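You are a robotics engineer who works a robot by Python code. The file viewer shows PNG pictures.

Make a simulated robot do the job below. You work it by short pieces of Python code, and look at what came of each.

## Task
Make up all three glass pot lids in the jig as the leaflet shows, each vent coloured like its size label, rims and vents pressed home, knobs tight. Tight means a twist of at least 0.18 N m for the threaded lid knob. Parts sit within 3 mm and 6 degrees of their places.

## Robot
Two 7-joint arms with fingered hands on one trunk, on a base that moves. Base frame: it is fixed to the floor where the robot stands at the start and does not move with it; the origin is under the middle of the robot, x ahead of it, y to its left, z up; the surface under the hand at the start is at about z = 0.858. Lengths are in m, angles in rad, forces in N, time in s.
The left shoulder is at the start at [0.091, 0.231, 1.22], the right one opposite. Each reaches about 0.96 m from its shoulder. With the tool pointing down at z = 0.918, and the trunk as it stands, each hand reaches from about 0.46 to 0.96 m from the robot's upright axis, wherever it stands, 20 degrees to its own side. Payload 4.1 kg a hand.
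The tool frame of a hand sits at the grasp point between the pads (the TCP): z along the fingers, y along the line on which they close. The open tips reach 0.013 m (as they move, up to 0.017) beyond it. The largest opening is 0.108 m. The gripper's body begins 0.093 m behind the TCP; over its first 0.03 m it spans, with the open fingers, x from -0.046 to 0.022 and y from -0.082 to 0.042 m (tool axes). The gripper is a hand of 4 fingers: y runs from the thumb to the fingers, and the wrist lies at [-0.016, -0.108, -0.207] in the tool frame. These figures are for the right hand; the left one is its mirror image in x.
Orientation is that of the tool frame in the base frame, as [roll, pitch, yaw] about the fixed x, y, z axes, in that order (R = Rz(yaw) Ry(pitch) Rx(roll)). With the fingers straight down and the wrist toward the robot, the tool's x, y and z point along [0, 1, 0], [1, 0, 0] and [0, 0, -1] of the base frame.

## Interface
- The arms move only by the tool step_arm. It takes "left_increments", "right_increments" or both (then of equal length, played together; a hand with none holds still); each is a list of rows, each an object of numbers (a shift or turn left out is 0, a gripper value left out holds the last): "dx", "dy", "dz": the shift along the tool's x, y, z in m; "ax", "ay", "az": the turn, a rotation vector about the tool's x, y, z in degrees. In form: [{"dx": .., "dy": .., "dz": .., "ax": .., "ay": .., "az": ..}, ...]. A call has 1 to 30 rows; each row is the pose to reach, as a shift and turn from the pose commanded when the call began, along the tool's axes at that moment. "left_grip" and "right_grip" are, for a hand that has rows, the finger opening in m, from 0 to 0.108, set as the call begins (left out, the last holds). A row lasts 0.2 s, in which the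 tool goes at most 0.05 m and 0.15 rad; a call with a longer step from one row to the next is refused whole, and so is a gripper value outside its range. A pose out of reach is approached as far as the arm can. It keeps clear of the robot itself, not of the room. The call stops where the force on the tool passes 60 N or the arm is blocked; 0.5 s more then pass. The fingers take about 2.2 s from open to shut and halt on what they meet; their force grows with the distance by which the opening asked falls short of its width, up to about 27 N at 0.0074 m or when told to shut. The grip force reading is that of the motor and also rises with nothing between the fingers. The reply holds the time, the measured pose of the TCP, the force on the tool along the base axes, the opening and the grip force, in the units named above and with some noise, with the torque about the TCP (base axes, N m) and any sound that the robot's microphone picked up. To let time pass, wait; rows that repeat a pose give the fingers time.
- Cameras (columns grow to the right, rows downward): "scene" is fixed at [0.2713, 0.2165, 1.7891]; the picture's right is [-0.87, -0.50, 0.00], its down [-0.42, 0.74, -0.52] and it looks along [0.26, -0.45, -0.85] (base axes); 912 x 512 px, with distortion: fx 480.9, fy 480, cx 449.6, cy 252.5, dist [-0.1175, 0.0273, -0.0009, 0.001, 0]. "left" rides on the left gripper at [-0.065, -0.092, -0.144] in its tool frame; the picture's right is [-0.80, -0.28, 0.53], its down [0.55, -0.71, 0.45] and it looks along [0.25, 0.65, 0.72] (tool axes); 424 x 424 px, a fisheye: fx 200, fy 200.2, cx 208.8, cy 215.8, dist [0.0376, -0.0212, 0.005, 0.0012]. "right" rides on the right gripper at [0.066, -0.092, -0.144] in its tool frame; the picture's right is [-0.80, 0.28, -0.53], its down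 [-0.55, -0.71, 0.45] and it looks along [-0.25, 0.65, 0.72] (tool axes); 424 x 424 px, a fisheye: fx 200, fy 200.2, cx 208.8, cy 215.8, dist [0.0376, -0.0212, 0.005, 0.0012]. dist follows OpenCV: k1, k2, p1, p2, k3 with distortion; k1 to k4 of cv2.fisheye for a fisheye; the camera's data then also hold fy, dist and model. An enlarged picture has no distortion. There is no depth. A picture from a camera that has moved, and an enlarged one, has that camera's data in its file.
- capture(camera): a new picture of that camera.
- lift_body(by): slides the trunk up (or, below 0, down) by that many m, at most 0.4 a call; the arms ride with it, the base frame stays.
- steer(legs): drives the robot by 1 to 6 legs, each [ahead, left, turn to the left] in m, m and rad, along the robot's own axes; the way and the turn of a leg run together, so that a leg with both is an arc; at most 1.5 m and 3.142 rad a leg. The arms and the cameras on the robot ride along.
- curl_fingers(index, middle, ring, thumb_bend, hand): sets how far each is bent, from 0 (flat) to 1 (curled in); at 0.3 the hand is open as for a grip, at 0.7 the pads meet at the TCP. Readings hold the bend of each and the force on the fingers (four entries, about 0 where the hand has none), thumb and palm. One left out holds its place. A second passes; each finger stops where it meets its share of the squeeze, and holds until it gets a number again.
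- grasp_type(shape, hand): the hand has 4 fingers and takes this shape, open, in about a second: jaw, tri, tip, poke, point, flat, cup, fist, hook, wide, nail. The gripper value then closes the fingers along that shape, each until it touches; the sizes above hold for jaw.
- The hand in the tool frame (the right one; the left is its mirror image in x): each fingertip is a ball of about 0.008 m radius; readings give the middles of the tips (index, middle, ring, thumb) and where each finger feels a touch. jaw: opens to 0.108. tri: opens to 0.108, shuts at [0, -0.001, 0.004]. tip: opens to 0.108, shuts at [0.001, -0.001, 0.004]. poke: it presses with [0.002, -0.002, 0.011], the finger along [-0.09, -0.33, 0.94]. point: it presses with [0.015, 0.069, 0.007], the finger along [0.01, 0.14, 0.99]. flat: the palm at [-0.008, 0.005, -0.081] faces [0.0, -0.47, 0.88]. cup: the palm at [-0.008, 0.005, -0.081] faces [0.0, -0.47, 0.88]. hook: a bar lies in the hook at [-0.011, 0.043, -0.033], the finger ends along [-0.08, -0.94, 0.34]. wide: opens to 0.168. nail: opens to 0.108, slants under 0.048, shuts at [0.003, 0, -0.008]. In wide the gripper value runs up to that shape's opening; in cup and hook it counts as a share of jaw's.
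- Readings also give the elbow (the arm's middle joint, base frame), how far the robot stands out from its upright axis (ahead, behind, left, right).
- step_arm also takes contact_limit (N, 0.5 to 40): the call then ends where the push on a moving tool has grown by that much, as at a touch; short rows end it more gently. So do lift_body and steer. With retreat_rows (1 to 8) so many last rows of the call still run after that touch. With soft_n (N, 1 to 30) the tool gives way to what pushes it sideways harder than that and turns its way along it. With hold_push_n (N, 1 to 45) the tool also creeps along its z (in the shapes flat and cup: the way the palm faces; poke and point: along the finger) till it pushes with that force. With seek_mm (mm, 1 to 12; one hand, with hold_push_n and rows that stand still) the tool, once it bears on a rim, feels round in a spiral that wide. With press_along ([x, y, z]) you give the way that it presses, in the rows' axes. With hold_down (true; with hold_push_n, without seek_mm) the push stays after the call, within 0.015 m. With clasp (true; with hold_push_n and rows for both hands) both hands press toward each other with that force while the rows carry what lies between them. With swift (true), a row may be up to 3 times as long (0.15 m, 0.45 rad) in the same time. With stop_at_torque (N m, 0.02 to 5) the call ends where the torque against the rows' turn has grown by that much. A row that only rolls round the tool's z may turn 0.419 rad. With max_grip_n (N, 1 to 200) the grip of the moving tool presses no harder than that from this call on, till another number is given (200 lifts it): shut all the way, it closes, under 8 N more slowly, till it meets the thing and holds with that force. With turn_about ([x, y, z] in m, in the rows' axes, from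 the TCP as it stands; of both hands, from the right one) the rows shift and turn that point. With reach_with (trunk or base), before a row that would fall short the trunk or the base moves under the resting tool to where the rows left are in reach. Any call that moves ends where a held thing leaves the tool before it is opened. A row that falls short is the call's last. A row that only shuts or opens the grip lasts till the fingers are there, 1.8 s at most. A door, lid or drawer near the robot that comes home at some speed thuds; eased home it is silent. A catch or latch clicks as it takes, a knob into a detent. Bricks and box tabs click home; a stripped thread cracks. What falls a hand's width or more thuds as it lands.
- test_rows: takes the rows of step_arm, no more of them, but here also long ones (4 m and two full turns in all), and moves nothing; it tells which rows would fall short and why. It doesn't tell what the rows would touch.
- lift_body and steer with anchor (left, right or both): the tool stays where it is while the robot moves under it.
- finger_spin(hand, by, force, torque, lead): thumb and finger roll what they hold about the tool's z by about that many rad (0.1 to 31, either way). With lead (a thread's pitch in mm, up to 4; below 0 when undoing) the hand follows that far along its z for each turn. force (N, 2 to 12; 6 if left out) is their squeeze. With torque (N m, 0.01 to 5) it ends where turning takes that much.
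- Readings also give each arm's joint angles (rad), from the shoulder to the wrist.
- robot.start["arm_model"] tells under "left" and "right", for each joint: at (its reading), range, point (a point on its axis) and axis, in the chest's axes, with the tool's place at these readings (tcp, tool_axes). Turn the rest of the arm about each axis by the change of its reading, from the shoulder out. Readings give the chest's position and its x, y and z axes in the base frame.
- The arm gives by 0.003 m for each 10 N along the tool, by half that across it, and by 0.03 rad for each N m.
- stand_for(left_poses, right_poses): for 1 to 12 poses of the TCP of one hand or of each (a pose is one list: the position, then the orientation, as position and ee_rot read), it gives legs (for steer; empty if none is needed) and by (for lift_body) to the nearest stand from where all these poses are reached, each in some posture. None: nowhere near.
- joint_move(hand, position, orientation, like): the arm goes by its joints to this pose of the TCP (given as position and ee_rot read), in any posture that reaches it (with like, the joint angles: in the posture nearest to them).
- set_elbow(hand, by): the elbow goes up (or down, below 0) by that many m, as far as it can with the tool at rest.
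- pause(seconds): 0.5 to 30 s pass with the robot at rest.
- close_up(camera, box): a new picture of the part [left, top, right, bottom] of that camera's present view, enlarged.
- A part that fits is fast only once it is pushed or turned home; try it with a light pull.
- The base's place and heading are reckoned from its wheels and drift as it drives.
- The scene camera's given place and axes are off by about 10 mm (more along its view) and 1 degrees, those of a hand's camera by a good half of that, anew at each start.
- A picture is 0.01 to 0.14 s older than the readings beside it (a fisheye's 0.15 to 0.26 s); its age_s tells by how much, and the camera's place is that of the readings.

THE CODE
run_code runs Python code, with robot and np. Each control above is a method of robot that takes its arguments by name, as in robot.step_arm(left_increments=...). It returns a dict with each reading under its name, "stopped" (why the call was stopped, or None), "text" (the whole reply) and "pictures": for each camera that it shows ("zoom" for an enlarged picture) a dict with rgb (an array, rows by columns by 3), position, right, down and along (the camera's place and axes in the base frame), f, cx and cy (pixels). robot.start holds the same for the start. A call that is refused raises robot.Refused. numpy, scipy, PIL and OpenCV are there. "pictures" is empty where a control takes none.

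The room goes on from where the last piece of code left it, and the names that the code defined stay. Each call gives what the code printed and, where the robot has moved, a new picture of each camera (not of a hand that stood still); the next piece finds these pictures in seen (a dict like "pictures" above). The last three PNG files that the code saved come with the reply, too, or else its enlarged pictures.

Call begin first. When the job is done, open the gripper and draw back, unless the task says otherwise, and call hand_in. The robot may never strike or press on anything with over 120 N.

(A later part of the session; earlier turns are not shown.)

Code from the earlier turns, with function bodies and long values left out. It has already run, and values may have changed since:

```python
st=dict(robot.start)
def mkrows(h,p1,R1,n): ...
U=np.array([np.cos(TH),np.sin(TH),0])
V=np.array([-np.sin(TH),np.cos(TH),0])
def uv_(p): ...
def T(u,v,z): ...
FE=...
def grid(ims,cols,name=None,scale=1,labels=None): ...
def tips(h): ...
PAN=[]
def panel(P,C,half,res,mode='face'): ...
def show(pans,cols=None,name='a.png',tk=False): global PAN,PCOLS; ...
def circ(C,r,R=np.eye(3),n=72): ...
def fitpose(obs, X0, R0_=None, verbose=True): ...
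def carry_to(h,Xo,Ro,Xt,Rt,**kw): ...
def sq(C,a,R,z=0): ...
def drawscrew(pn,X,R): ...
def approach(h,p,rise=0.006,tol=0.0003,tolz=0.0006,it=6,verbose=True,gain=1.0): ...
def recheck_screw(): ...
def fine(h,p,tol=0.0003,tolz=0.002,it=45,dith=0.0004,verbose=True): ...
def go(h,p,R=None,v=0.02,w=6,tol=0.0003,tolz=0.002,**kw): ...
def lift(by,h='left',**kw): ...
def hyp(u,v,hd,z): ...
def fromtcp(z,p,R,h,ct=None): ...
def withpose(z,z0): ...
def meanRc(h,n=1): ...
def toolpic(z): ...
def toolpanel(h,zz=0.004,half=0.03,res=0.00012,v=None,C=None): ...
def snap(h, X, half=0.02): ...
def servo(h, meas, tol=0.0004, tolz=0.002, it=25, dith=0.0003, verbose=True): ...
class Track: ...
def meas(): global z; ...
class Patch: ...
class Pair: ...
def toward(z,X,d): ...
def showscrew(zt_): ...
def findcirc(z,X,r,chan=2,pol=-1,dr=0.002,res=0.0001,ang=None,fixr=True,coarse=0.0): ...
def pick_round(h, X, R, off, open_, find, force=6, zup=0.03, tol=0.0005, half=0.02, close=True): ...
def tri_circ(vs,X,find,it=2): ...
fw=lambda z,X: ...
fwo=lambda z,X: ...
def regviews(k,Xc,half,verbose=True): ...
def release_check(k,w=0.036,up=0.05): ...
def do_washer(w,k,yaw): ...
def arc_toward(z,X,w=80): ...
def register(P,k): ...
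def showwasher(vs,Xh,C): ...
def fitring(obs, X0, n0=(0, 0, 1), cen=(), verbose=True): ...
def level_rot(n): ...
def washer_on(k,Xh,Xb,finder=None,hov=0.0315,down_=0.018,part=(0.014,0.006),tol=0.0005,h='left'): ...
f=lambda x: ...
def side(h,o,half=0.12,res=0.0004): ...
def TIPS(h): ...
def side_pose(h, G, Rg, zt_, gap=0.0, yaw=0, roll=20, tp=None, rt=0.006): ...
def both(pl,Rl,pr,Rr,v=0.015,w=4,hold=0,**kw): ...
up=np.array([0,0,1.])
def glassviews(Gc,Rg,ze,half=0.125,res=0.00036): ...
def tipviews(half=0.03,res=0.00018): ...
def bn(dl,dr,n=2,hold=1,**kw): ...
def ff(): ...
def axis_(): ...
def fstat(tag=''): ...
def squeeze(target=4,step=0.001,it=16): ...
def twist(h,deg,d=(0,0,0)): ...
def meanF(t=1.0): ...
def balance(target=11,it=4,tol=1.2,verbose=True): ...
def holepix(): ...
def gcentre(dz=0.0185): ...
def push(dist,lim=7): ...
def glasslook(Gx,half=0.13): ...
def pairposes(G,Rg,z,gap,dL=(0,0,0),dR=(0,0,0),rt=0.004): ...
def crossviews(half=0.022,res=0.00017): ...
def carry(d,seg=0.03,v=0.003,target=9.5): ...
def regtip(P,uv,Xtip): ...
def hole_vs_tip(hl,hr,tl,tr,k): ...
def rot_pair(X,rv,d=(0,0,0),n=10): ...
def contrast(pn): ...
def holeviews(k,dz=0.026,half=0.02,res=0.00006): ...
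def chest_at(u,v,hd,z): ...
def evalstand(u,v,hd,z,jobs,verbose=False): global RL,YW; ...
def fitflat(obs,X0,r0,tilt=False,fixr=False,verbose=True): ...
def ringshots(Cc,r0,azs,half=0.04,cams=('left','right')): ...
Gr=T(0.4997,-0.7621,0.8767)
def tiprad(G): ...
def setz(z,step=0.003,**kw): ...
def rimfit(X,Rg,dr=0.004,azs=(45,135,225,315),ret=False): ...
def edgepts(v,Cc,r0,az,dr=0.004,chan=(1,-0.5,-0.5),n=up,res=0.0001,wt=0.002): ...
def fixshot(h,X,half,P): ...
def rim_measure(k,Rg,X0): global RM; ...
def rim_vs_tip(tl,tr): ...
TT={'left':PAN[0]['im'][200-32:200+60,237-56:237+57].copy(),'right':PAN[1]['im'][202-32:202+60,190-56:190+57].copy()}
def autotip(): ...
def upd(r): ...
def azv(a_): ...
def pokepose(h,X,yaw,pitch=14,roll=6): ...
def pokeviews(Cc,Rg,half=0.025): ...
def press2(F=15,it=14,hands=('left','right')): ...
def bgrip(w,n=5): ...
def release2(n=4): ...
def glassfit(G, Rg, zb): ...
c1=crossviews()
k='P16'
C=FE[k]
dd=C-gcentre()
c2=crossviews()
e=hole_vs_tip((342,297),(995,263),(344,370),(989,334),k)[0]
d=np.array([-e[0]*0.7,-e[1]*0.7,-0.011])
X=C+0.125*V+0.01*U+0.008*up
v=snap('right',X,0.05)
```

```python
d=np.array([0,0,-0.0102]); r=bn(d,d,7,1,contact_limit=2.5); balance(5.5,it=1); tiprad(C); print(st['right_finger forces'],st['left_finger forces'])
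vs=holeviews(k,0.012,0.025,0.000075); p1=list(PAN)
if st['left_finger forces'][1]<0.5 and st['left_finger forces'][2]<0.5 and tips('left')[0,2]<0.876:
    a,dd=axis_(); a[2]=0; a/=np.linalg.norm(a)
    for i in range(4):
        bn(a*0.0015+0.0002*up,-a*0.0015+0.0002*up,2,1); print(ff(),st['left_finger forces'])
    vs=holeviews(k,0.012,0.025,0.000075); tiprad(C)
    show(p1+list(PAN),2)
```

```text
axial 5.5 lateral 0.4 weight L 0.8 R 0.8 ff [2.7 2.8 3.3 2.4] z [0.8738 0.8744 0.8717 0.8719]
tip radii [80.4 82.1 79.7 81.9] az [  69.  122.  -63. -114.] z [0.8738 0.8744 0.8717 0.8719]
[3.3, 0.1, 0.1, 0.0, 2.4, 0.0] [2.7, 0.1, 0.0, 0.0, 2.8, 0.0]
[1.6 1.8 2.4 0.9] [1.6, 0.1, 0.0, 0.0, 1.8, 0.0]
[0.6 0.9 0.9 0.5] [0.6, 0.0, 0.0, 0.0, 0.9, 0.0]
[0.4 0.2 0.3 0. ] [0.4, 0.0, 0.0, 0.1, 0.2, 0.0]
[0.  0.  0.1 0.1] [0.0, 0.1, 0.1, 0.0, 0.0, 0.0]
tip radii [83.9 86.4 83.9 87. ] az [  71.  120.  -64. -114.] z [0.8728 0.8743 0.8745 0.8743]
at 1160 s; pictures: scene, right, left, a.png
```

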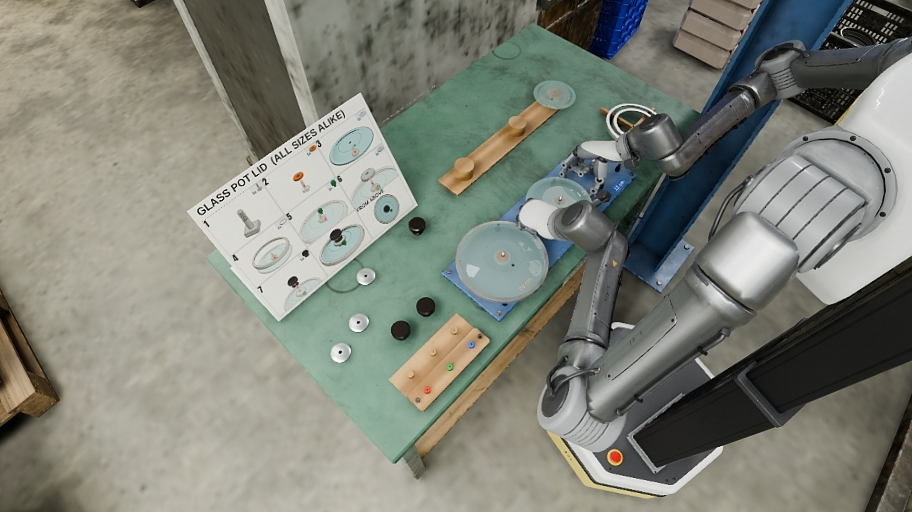

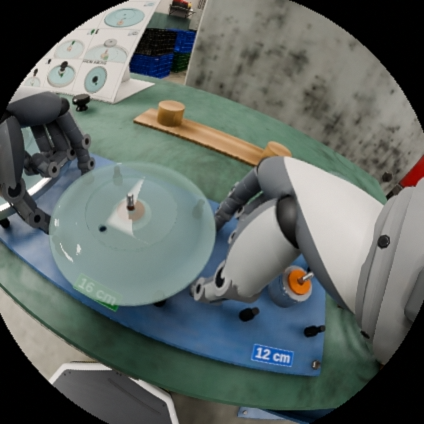

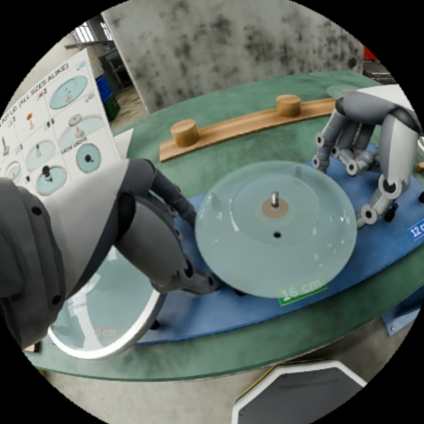

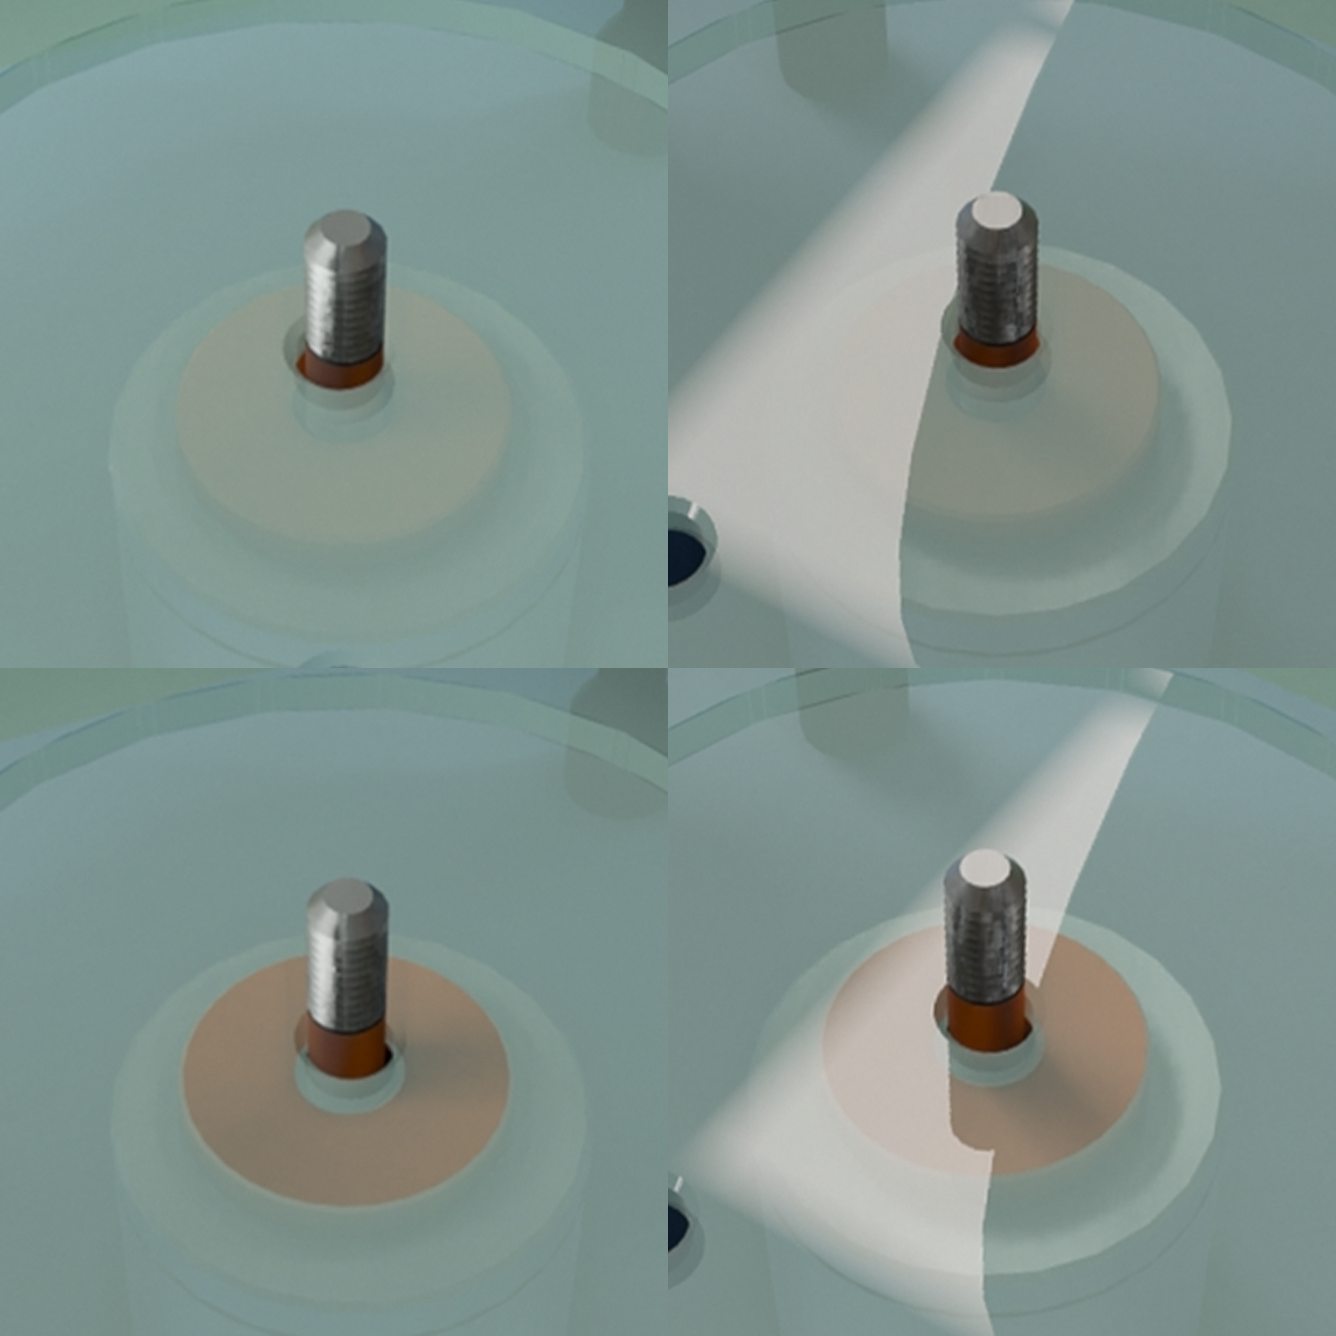

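```python
bn(a*0.006+0.001*up,-a*0.006+0.001*up,3,0); tiprad(C)
r=bn([0,0,0.02],[0,0,0.02],4,0); r=bn([0,0,0.055],[0,0,0.055],4,0)
def hop2(G,Rg,z,gap,zh=0.95):
    (pl,Rl),(pr,Rr)=pairposes(G,Rg,zh,gap,rt=0.0075)
    r=both(pl,Rl,pr,Rr,v=0.025,w=4)
    (pl,Rl),(pr,Rr)=pairposes(G,Rg,z,gap,rt=0.0075)
    r=both(pl,Rl,pr,Rr,v=0.01,w=4,hold=1); tiprad(G)
    print('elbows',uv_(np.array(st['left_elbow'])).round(2),uv_(np.array(st['right_elbow'])).round(2),st['left_joint angles'],st['right_joint angles'])
YW,RL=-39,18
hop2(Gr,0.082,0.893,0.006)
vs,pans=glassviews(Gr,0.082,0.8767,half=0.12,res=0.00036); show(pans)
```

```text
tip radii [90.4 92.5 89.8 91.8] az [  72.  118.  -65. -111.] z [0.875  0.8765 0.8752 0.875 ]
tip radii [95.3 95.9 94.7 93.8] az [  30.   73. -106. -151.] z [0.8938 0.8935 0.8937 0.8936]
elbows [ 0.39 -0.24  1.1 ] [ 0.07 -1.01  1.24] [0.67, 0.202, -1.108, 1.463, 0.302, -0.915, 1.063] [0.506, 1.141, -1.374, 1.997, -0.047, -0.969, 2.21]
at 1171 s; pictures: scene, right, left, a.png
```

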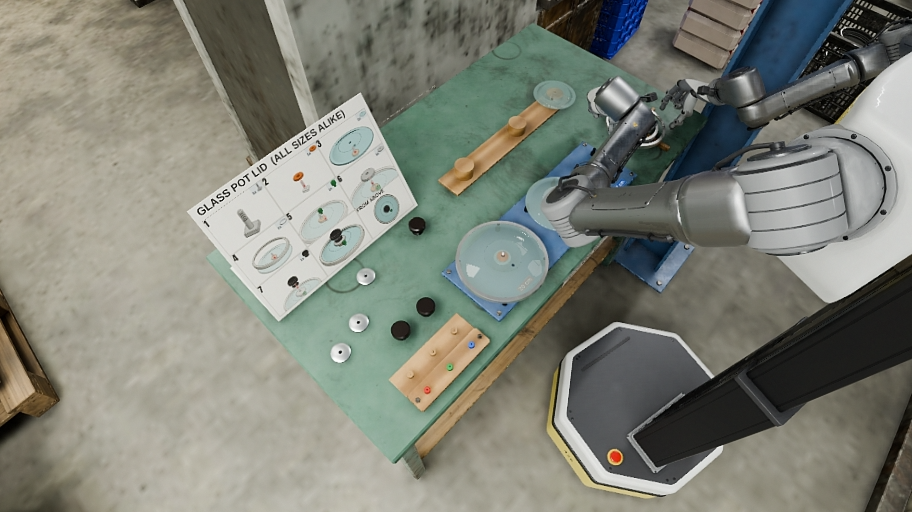

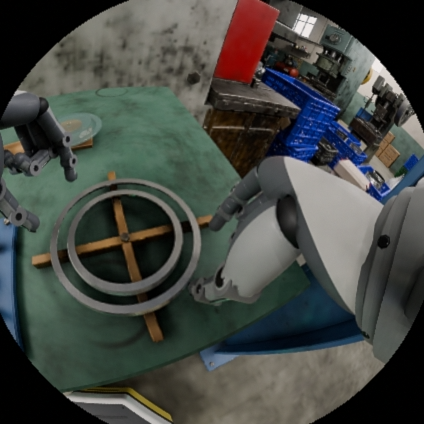

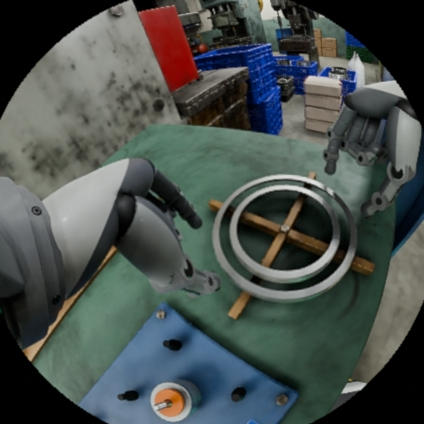

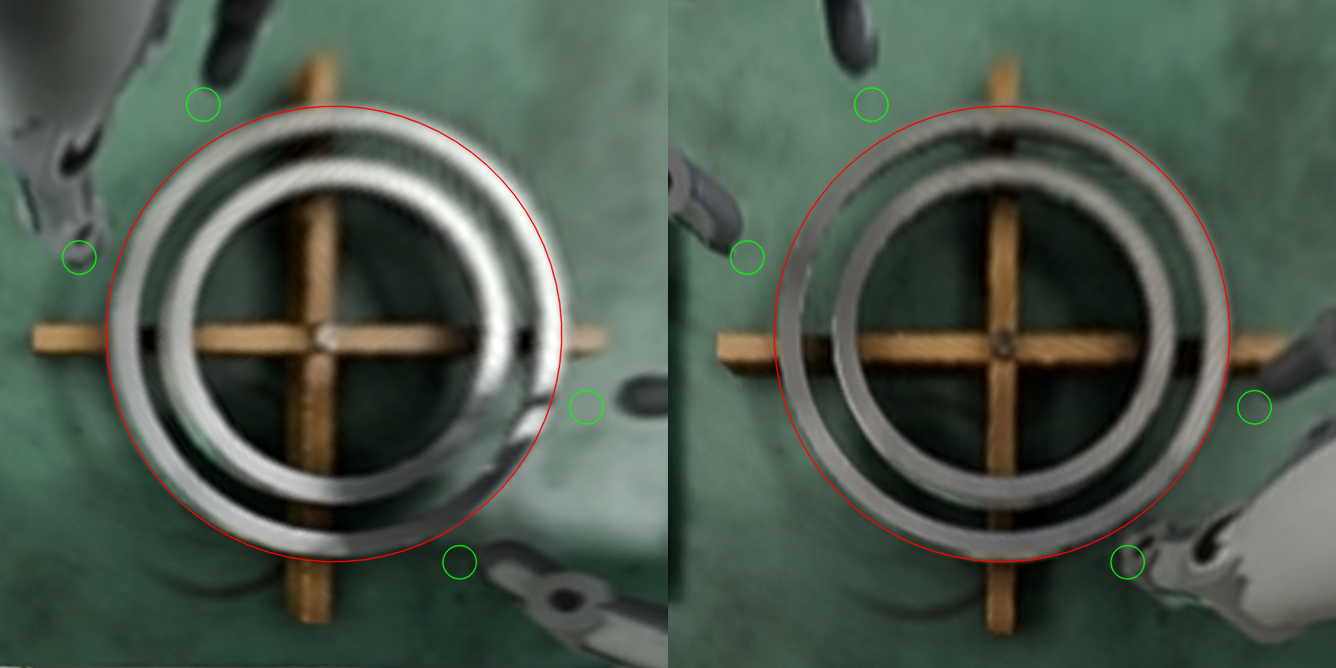

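```python
r=setz(0.8675,contact_limit=3); tiprad(Gr)
if not r['stopped']:
    a,dd=axis_(); a[2]=0; a/=np.linalg.norm(a); bn(-a*0.003,a*0.003,2,1)
    squeeze(2.0); balance(5.0,tol=0.8); tiprad(Gr); setz(0.8675)
    r=bn([0,0,0.016],[0,0,0.016],6,1); balance(5.0,tol=0.8); tiprad(Gr)
ref=crossviews(); show(ref,4)
```

```text
tip radii [94.4 95.  94.8 91.6] az [  29.   73. -104. -150.] z [0.8667 0.8664 0.8659 0.8658]
0 sep 167.9 ff [0.6 0.  0.  0.7] FL [0.5 0.3 0.3] FR [-0.7 -0.3  0.1] z [0.8673 0.8672 0.8667 0.8666]
1 sep 165.2 ff [1.1 0.2 0.  1.4] FL [ 0.9  0.6 -0.4] FR [-0.8 -0.5 -0.4] z [0.8679 0.8665 0.867  0.8657]
2 sep 165.2 ff [2.9 1.8 0.1 3.4] FL [ 1.8  1.6 -0.1] FR [-1.9 -1.8  0.1] z [0.8687 0.8662 0.8675 0.8668]
  axial 3.3 lateral -1.0 weight L -0.1 R 0.1 ff [2.1 0.6 0.1 2.7] z [0.8682 0.8661 0.8668 0.867 ]
  axial 3.6 lateral -0.4 weight L -0.0 R 0.0 ff [2.1 0.9 0.9 2. ] z [0.8672 0.8659 0.8653 0.8668]
  axial 4.8 lateral -0.4 weight L -0.5 R -0.2 ff [2.5 2.2 0.9 3.5] z [0.8672 0.866  0.8679 0.8681]
tip radii [91.9 89.5 90.5 87.1] az [  27.   72. -103. -151.] z [0.8672 0.866  0.8679 0.8681]
  axial 3.5 lateral -0.2 weight L 0.2 R 0.3 ff [1.7 2.2 1.1 2.8] z [0.8848 0.8832 0.8799 0.8797]
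  axial 4.5 lateral -0.4 weight L 0.0 R 0.3 ff [2.  2.8 1.3 3. ] z [0.8846 0.8834 0.8813 0.8807]
tip radii [90.6 89.5 89.  85.2] az [  28.   73. -103. -151.] z [0.8846 0.8834 0.8813 0.8807]
at 1186 s; pictures: scene, right, left, a.png
```

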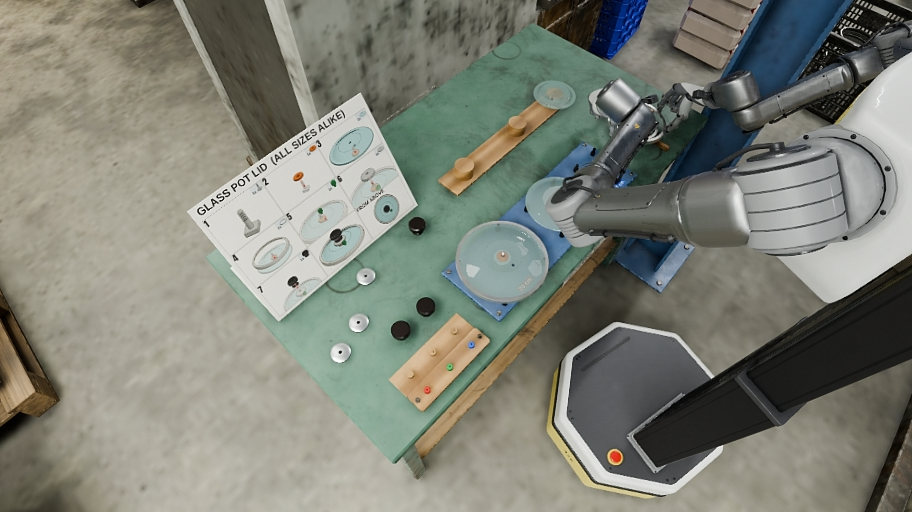

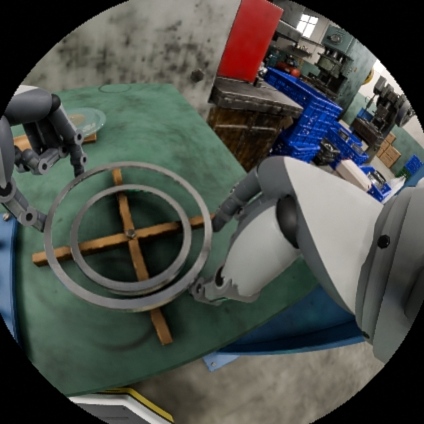

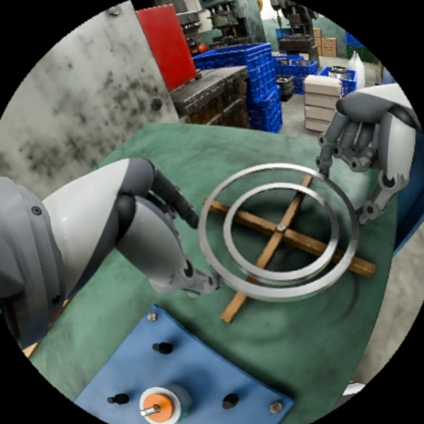

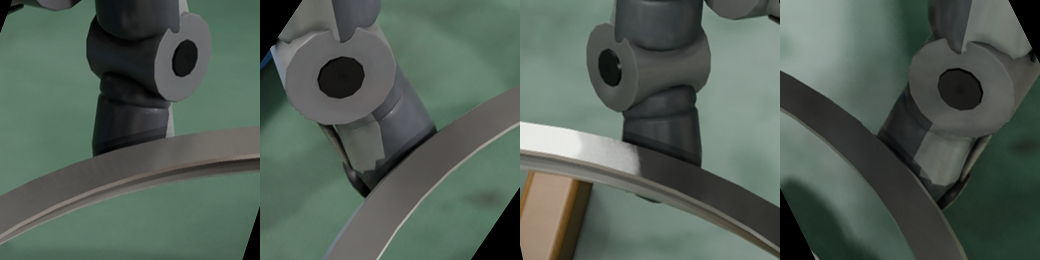

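```python
balance(5.5,it=2,tol=0.5)
carry([0,0,0.058],seg=0.06,v=0.004,target=5.5); setz(0.941)
dd=C-gcentre(); dd[2]=0
carry(dd,seg=0.065,v=0.005,target=5.5); setz(0.941); tiprad(C)
dd=C-gcentre(); dd[2]=-0.035
carry(dd,seg=0.07,v=0.003,target=5.5); setz(0.904); tiprad(C)
rim_measure(k,0.08,gcentre(0.0065)); e,n,Xm=rim_vs_tip(*autotip())
```

```text
axial 4.8 lateral -0.5 weight L 0.4 R 0.6 ff [2.2 2.7 1.4 3.1] z [0.8847 0.8834 0.8805 0.8807]
0 [2.7 3.2 1.4 4.4] -> [2.5 2.8 1.5 3.5] [0.9419 0.9403 0.94   0.9395]
0 [2.5 1.7 1.3 2.8] -> [2.6 1.9 1.4 3. ] [0.9431 0.9421 0.9389 0.9386]
1 [2.5 3.7 2.3 3.9] -> [2.8 3.5 2.5 3.7] [0.9437 0.9429 0.9391 0.9396]
2 [2.9 2.8 2.4 3.6] -> [3.  2.7 2.  3.3] [0.9428 0.9419 0.9406 0.9418]
3 [3.4 3.5 2.8 4.2] -> [2.9 2.4 2.2 3.2] [0.9442 0.9434 0.942  0.9424]
4 [2.  1.  1.5 1.9] -> [2.7 3.  2.4 3.1] [0.9422 0.9418 0.9435 0.9436]
5 [3.  3.  2.  3.4] -> [2.7 3.1 1.8 3.7] [0.943  0.9426 0.9408 0.9419]
tip radii [88.  89.1 88.8 89.6] az [  29.   76. -107. -154.] z [0.9413 0.9409 0.9407 0.9419]
0 [3.3 3.9 2.6 4.5] -> [3.3 3.7 2.7 4.4] [0.9058 0.9057 0.905  0.906 ]
tip radii [90.6 90.8 87.7 86.5] az [  29.   74. -105. -153.] z [0.9043 0.9042 0.9051 0.9055]
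centre [ 0.4956 -0.3859  0.9135] r 0.0730 n [0.0059 0.0076 1.    ] med res 0.01 N 90
centre [ 0.4958 -0.3878  0.914 ] r 0.0730 n [0.0092 0.0066 0.9999] med res 0.00 N 90
left 0.68 (np.int64(133), np.int64(207)) right 0.52 (np.int64(567), np.int64(142)) tri [ 0.4967 -0.3855  0.917 ] miss mm [0.08, 0.08]
rim - tip mm [-0.97 -1.29 -3.29] normal [0.0076 0.0071 0.9999]
at 1226 s; pictures: scene, right, left, a.png
```

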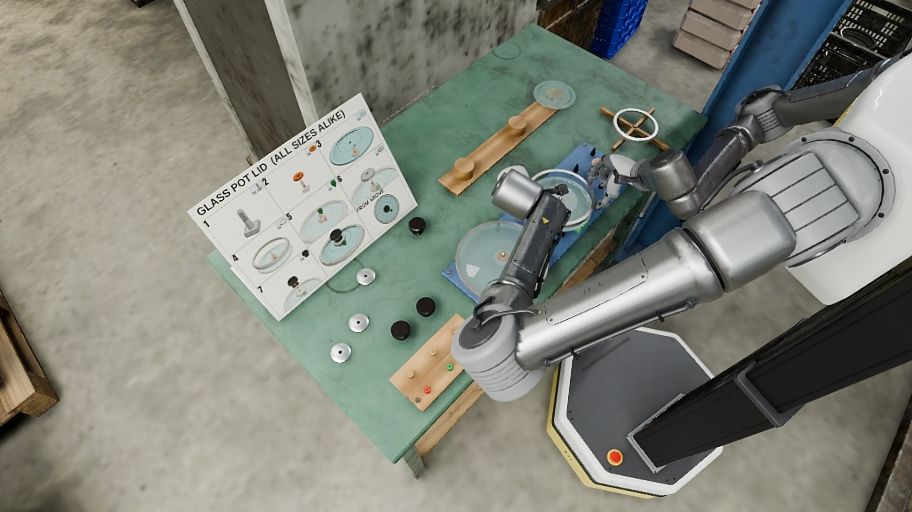

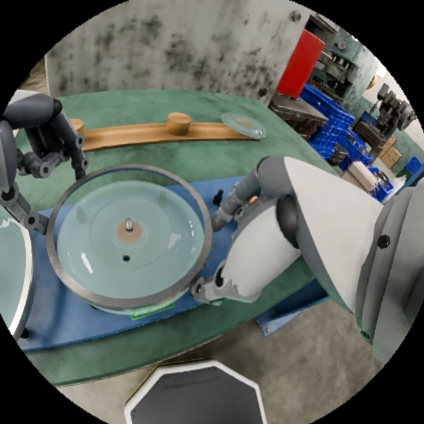

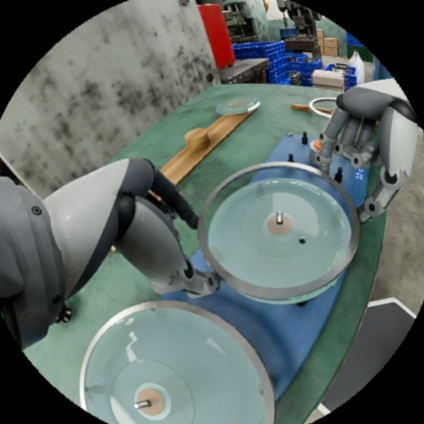

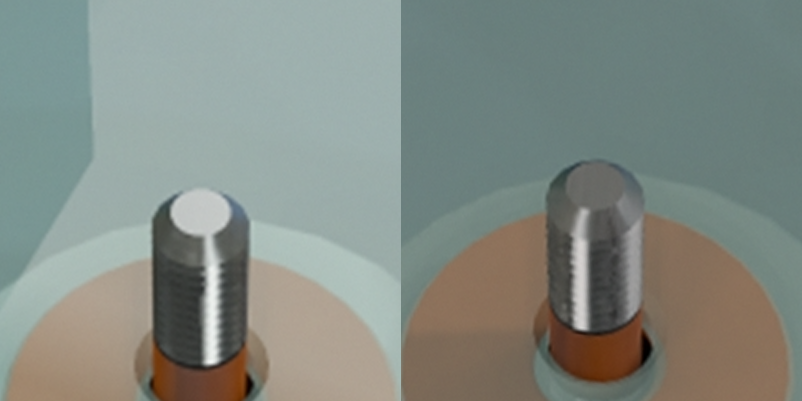

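```python
def settip(tl,tr):
    global TT
    x,y=tl; x2,y2=tr[0]-PAN[0]['n'],tr[1]
    TT={'left':PAN[0]['im'][y-32:y+60,x-56:x+57].copy(),'right':PAN[1]['im'][y2-32:y2+60,x2-56:x2+57].copy()}
    return tl,tr
e,n,Xm=rim_vs_tip(*settip((201,212),(595,184)))
rot_pair(Xm,np.degrees(np.cross(n,up))*0.7,d=np.array([-e[0],-e[1],-0.0145-e[2]]),n=6); balance(5.5,it=2,tol=1.0); tiprad(C)
rim_measure(k,0.08,gcentre(0.008)); e,n,Xm=rim_vs_tip(*autotip())
```

```text
tri [ 0.4929 -0.3867  0.9175] miss mm [0.11, 0.11]
rim - tip mm [ 2.83 -0.17 -3.74] normal [0.0076 0.0071 0.9999]
[3.  1.9 1.7 3.2]
  axial 4.5 lateral -0.6 weight L 0.4 R 0.5 ff [2.6 1.9 1.4 2.7] z [0.8944 0.8938 0.894  0.8945]
tip radii [84.8 87.6 91.  91.1] az [  30.   77. -107. -153.] z [0.8944 0.8938 0.894  0.8945]
centre [ 0.4899 -0.3878  0.9031] r 0.0730 n [0.0017 0.0026 1.    ] med res 0.01 N 90
centre [ 0.4917 -0.3885  0.9037] r 0.0730 n [0.0065 0.003  1.    ] med res 0.01 N 90
left 0.97 (np.int64(240), np.int64(209)) right 0.94 (np.int64(603), np.int64(193)) tri [ 0.4917 -0.3877  0.9168] miss mm [0.06, 0.06]
rim - tip mm [ -0.95  -0.4  -13.33] normal [0.0041 0.0028 1.    ]
at 1229 s; pictures: scene, right, left, a.png
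```

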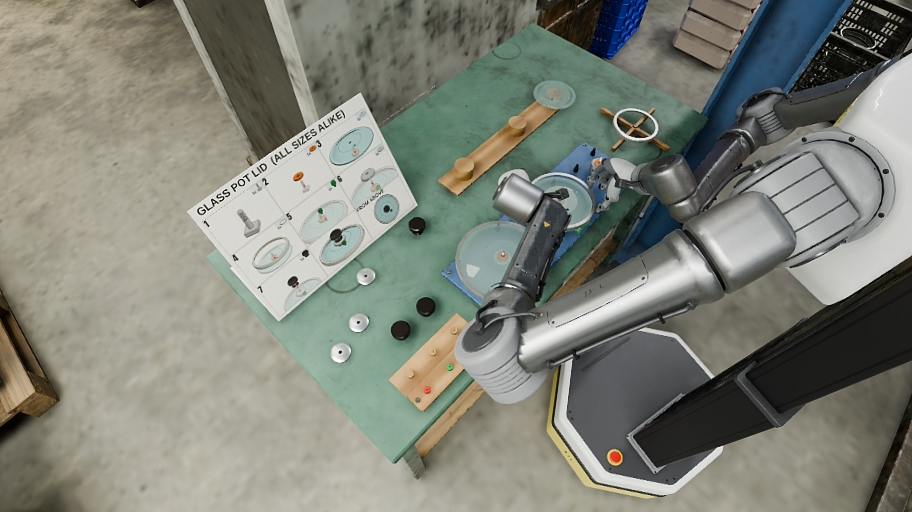

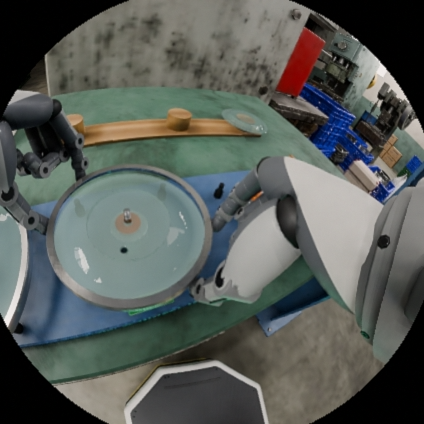

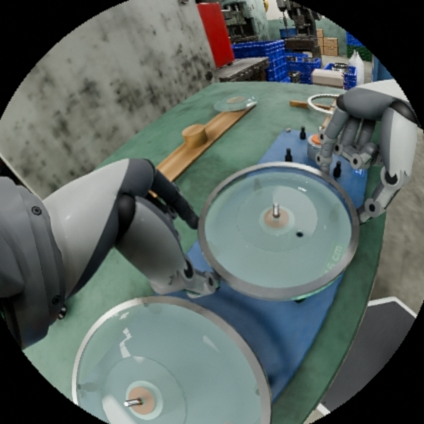

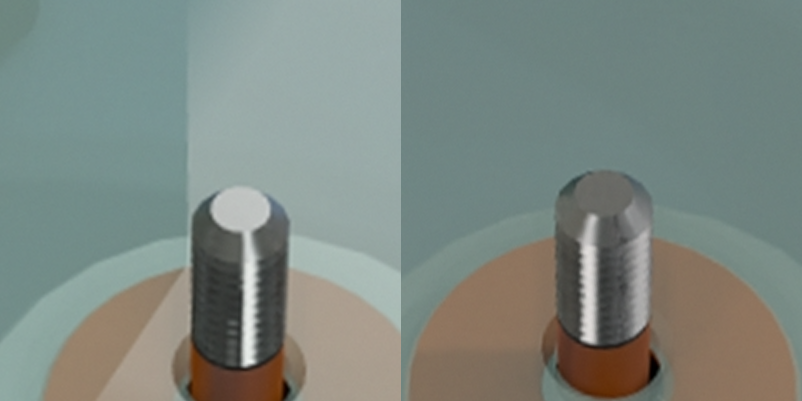

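```python
d=np.array([-e[0]*0.8,-e[1]*0.8,-0.003]); bn(d,d,2,1)
rim_measure(k,0.08,gcentre(0.008)); e,n,Xm=rim_vs_tip(*autotip())
def rim_down(e,seat,F=2.0):
    d=np.array([-e[0]*0.6,-e[1]*0.6,seat+0.002-e[2]]); r=bn(d,d,max(2,int(-d[2]/0.001)),1,contact_limit=2.5)
    if r['stopped']: return
    for i in range(7):
        r=bn([0,0,-0.0012],[0,0,-0.0012],1,1); FL,FR=meanF(0.8)
        print(i,'Fz',FL[2].round(1),FR[2].round(1),'ff',ff(),np.r_[tips('left')[[0,3],2],tips('right')[[0,3],2]].round(4))
        if min(FL[2],FR[2])>F or max(FL[2],FR[2])>F+1.5: break
if np.linalg.norm(e[:2])<0.0008:
    rim_down(e,-0.027)
    rim_measure(k,0.08,gcentre(0.008)); e,n,Xm=rim_vs_tip(*autotip())
```

```text
centre [ 0.4922 -0.3868  0.899 ] r 0.0730 n [0.0066 0.0023 1.    ] med res 0.01 N 90
centre [ 0.4942 -0.3876  0.9001] r 0.0730 n [0.0088 0.0005 1.    ] med res 0.01 N 90
left 0.98 (np.int64(230), np.int64(217)) right 0.92 (np.int64(594), np.int64(184)) tri [ 0.4923 -0.3873  0.9165] miss mm [0.08, 0.08]
rim - tip mm [  0.89   0.08 -16.96] normal [0.0077 0.0014 1.    ]
at 1231 s; pictures: scene, right, left, a.png
```

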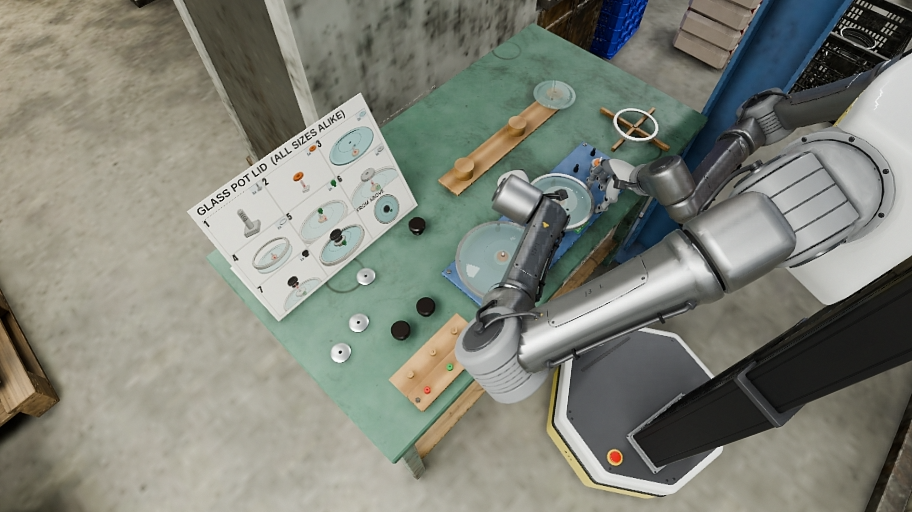

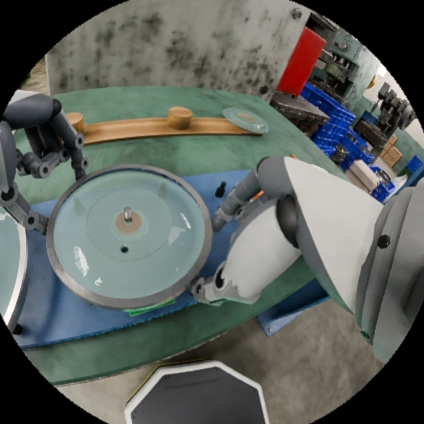

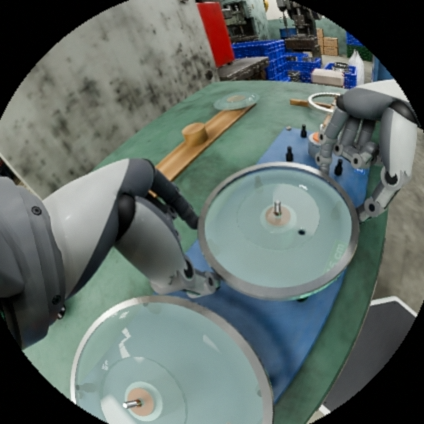

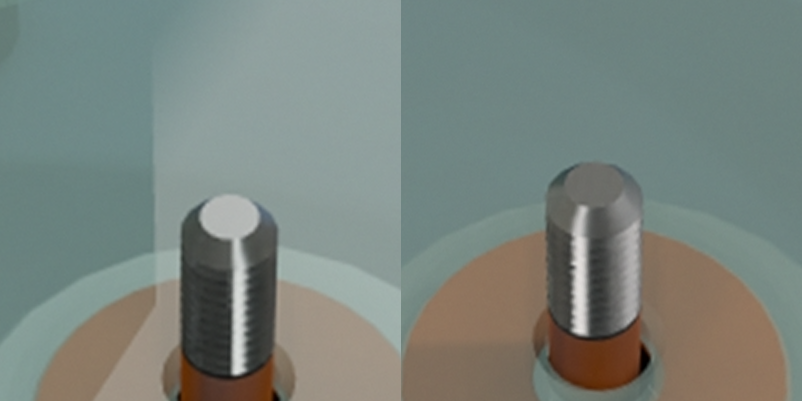

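```python
rim_down(e,-0.027)
rim_measure(k,0.08,gcentre(0.008)); e,n,Xm=rim_vs_tip(*autotip())
```

```text
0 Fz -0.1 -0.4 ff [3.5 2.9 2.  3.6] [0.8806 0.88   0.8809 0.8817]
1 Fz 1.1 0.4 ff [2.1 0.5 1.2 1.8] [0.8813 0.8797 0.8799 0.8815]
2 Fz 1.0 1.5 ff [2.  0.6 1.5 1.6] [0.88   0.879  0.8793 0.8796]
  ** heard: snap at 1238.6
3 Fz -0.3 0.7 ff [1.2 0.5 0.7 1.3] [0.8778 0.8762 0.8798 0.8788]
4 Fz -0.6 0.4 ff [1.5 1.  0.9 1.3] [0.8765 0.8745 0.8767 0.8766]
5 Fz 0.4 0.1 ff [1.4 1.  1.3 1.3] [0.877  0.875  0.8766 0.8765]
6 Fz -0.0 -0.3 ff [1.  0.8 1.  1. ] [0.8749 0.8729 0.8745 0.8744]
centre [ 0.4909 -0.3857  0.8888] r 0.0730 n [ 0.0139 -0.0339  0.9993] med res 0.22 N 90
centre [ 0.4934 -0.3877  0.8847] r 0.0730 n [ 0.0942 -0.0333  0.995 ] med res 0.28 N 90
left 0.88 (np.int64(218), np.int64(225)) right 0.79 (np.int64(593), np.int64(170)) tri [ 0.4932 -0.3862  0.9166] miss mm [1.8, 1.8]
rim - tip mm [ -1.1   -0.53 -29.82] normal [ 0.054  -0.0336  0.9972]
at 1245 s; pictures: scene, right, left, a.png
```

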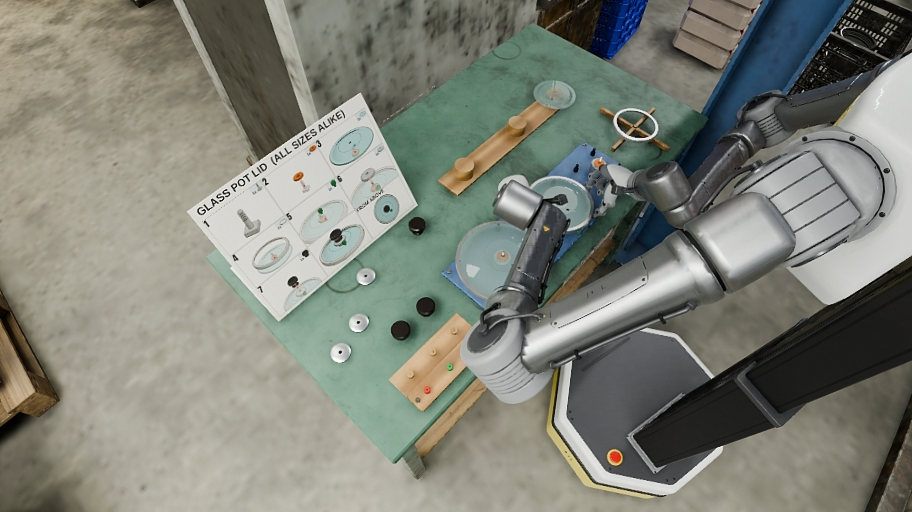

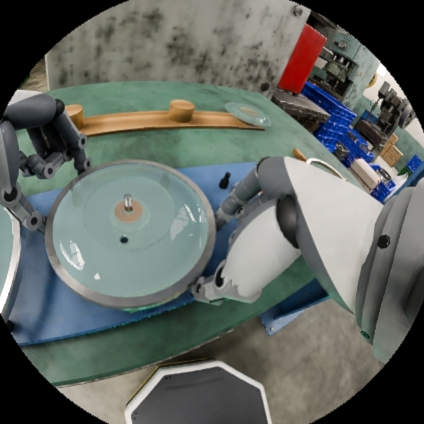

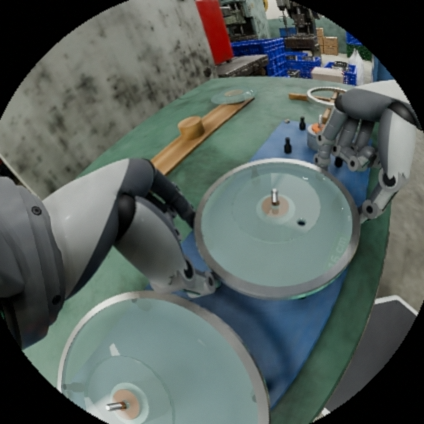

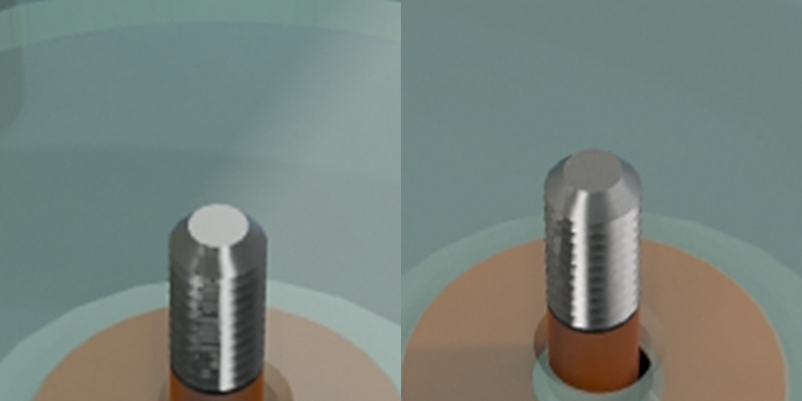

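```python
a,dd=axis_(); a[2]=0; a/=np.linalg.norm(a)
bn(a*0.004,-a*0.004,3,0); bn(a*0.005,-a*0.005,3,0); tiprad(C); print(ff())
r=bn([0,0,0.03],[0,0,0.03],5,1)
C16=T(0.4925,-0.3872,0.890)
rim_measure(k,0.08,C16); e,n,Xm=rim_vs_tip(*autotip())
```

```text
stopped in row 3 (right hand): the held thing left the tool; the commanded pose is now the measured one
tip radii [94.4 95.5 95.5 96.8] az [  31.   74. -109. -152.] z [0.8759 0.8735 0.8744 0.8755]
[0.1 0.  0.  0. ]
centre [ 0.4922 -0.386   0.8884] r 0.0730 n [-0.0054  0.0016  1.    ] med res 0.01 N 90
centre [ 0.4925 -0.3894  0.891 ] r 0.0730 n [-0.0029 -0.0004  1.    ] med res 0.01 N 90
left 0.99 (np.int64(208), np.int64(233)) right 0.92 (np.int64(619), np.int64(185)) tri [ 0.4925 -0.3875  0.9164] miss mm [0.04, 0.04]
rim - tip mm [ -0.13  -0.23 -26.77] normal [-0.0042  0.0006  1.    ]
at 1250 s; pictures: scene, right, left, a.png
```

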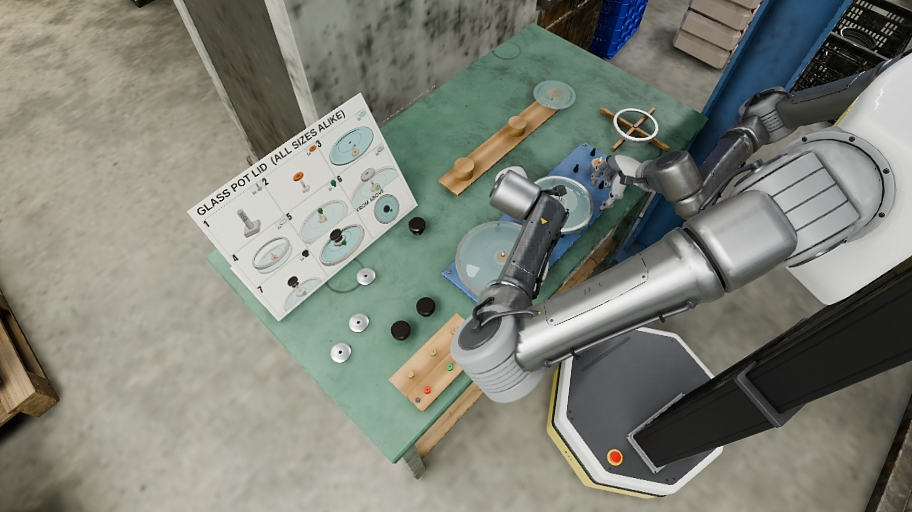

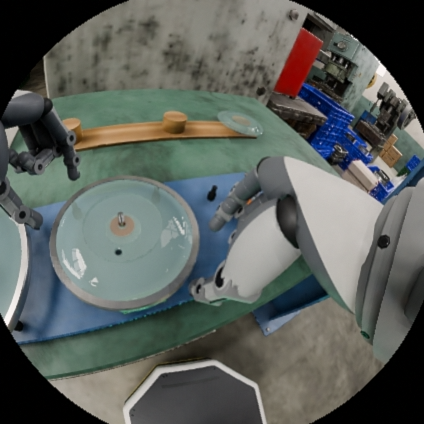

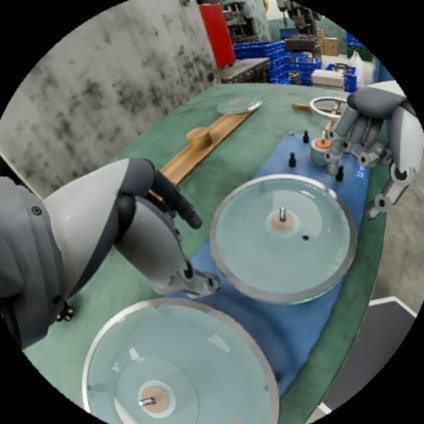

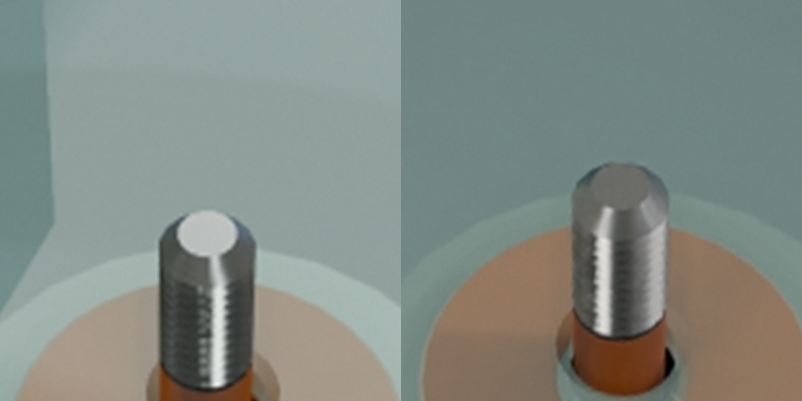

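```python
r=bn([0,0,0.045],[0,0,0.045],3,0)
bgrip(0.038); upd(robot.pause(seconds=0.5))
G=T(0.733,-0.700,0.873); YW,RL=-4,19
(pl,Rl),(pr,Rr)=pairposes(G,0.06,0.95,0.012,rt=0.0075)
print(robot.test_rows(left_increments=mkrows('left',pl,Rl,8),right_increments=mkrows('right',pr,Rr,8))['text'][:400])
hop2(G,0.06,0.905,0.012)
res=glassfit(G,0.06,0.873)
```

```text
every row is in reach
left fingertips at the last pose, as now bent (base frame): [[0.608, -0.782, 0.951], [0.585, -0.749, 1.0], [0.587, -0.729, 1.003], [0.556, -0.766, 0.951]]
right fingertips at the last pose, as now bent (base frame): [[0.568, -0.923, 0.952], [0.53, -0.937, 1.001], [0.519, -0.954, 1.003], [0.517, -0.907, 0.952]]
tip radii [79.7 81.2 77.6 77.2] az [  68.  107.  -73. -114.] z [0.9058 0.906  0.9039 0.9036]
elbows [ 0.42 -0.27  1.13] [ 0.31 -0.89  1.27] [0.777, 0.157, -0.904, 1.098, 0.166, -0.965, 1.424] [1.107, 0.665, -1.665, 1.131, 0.997, -0.262, 1.161]
left edge bottom centre [ 0.7316 -0.7001  0.8727] med 0.01
right edge bottom centre [ 0.7331 -0.6989  0.8745] med 0.07
at 1261 s; pictures: scene, right, left, a.png
```

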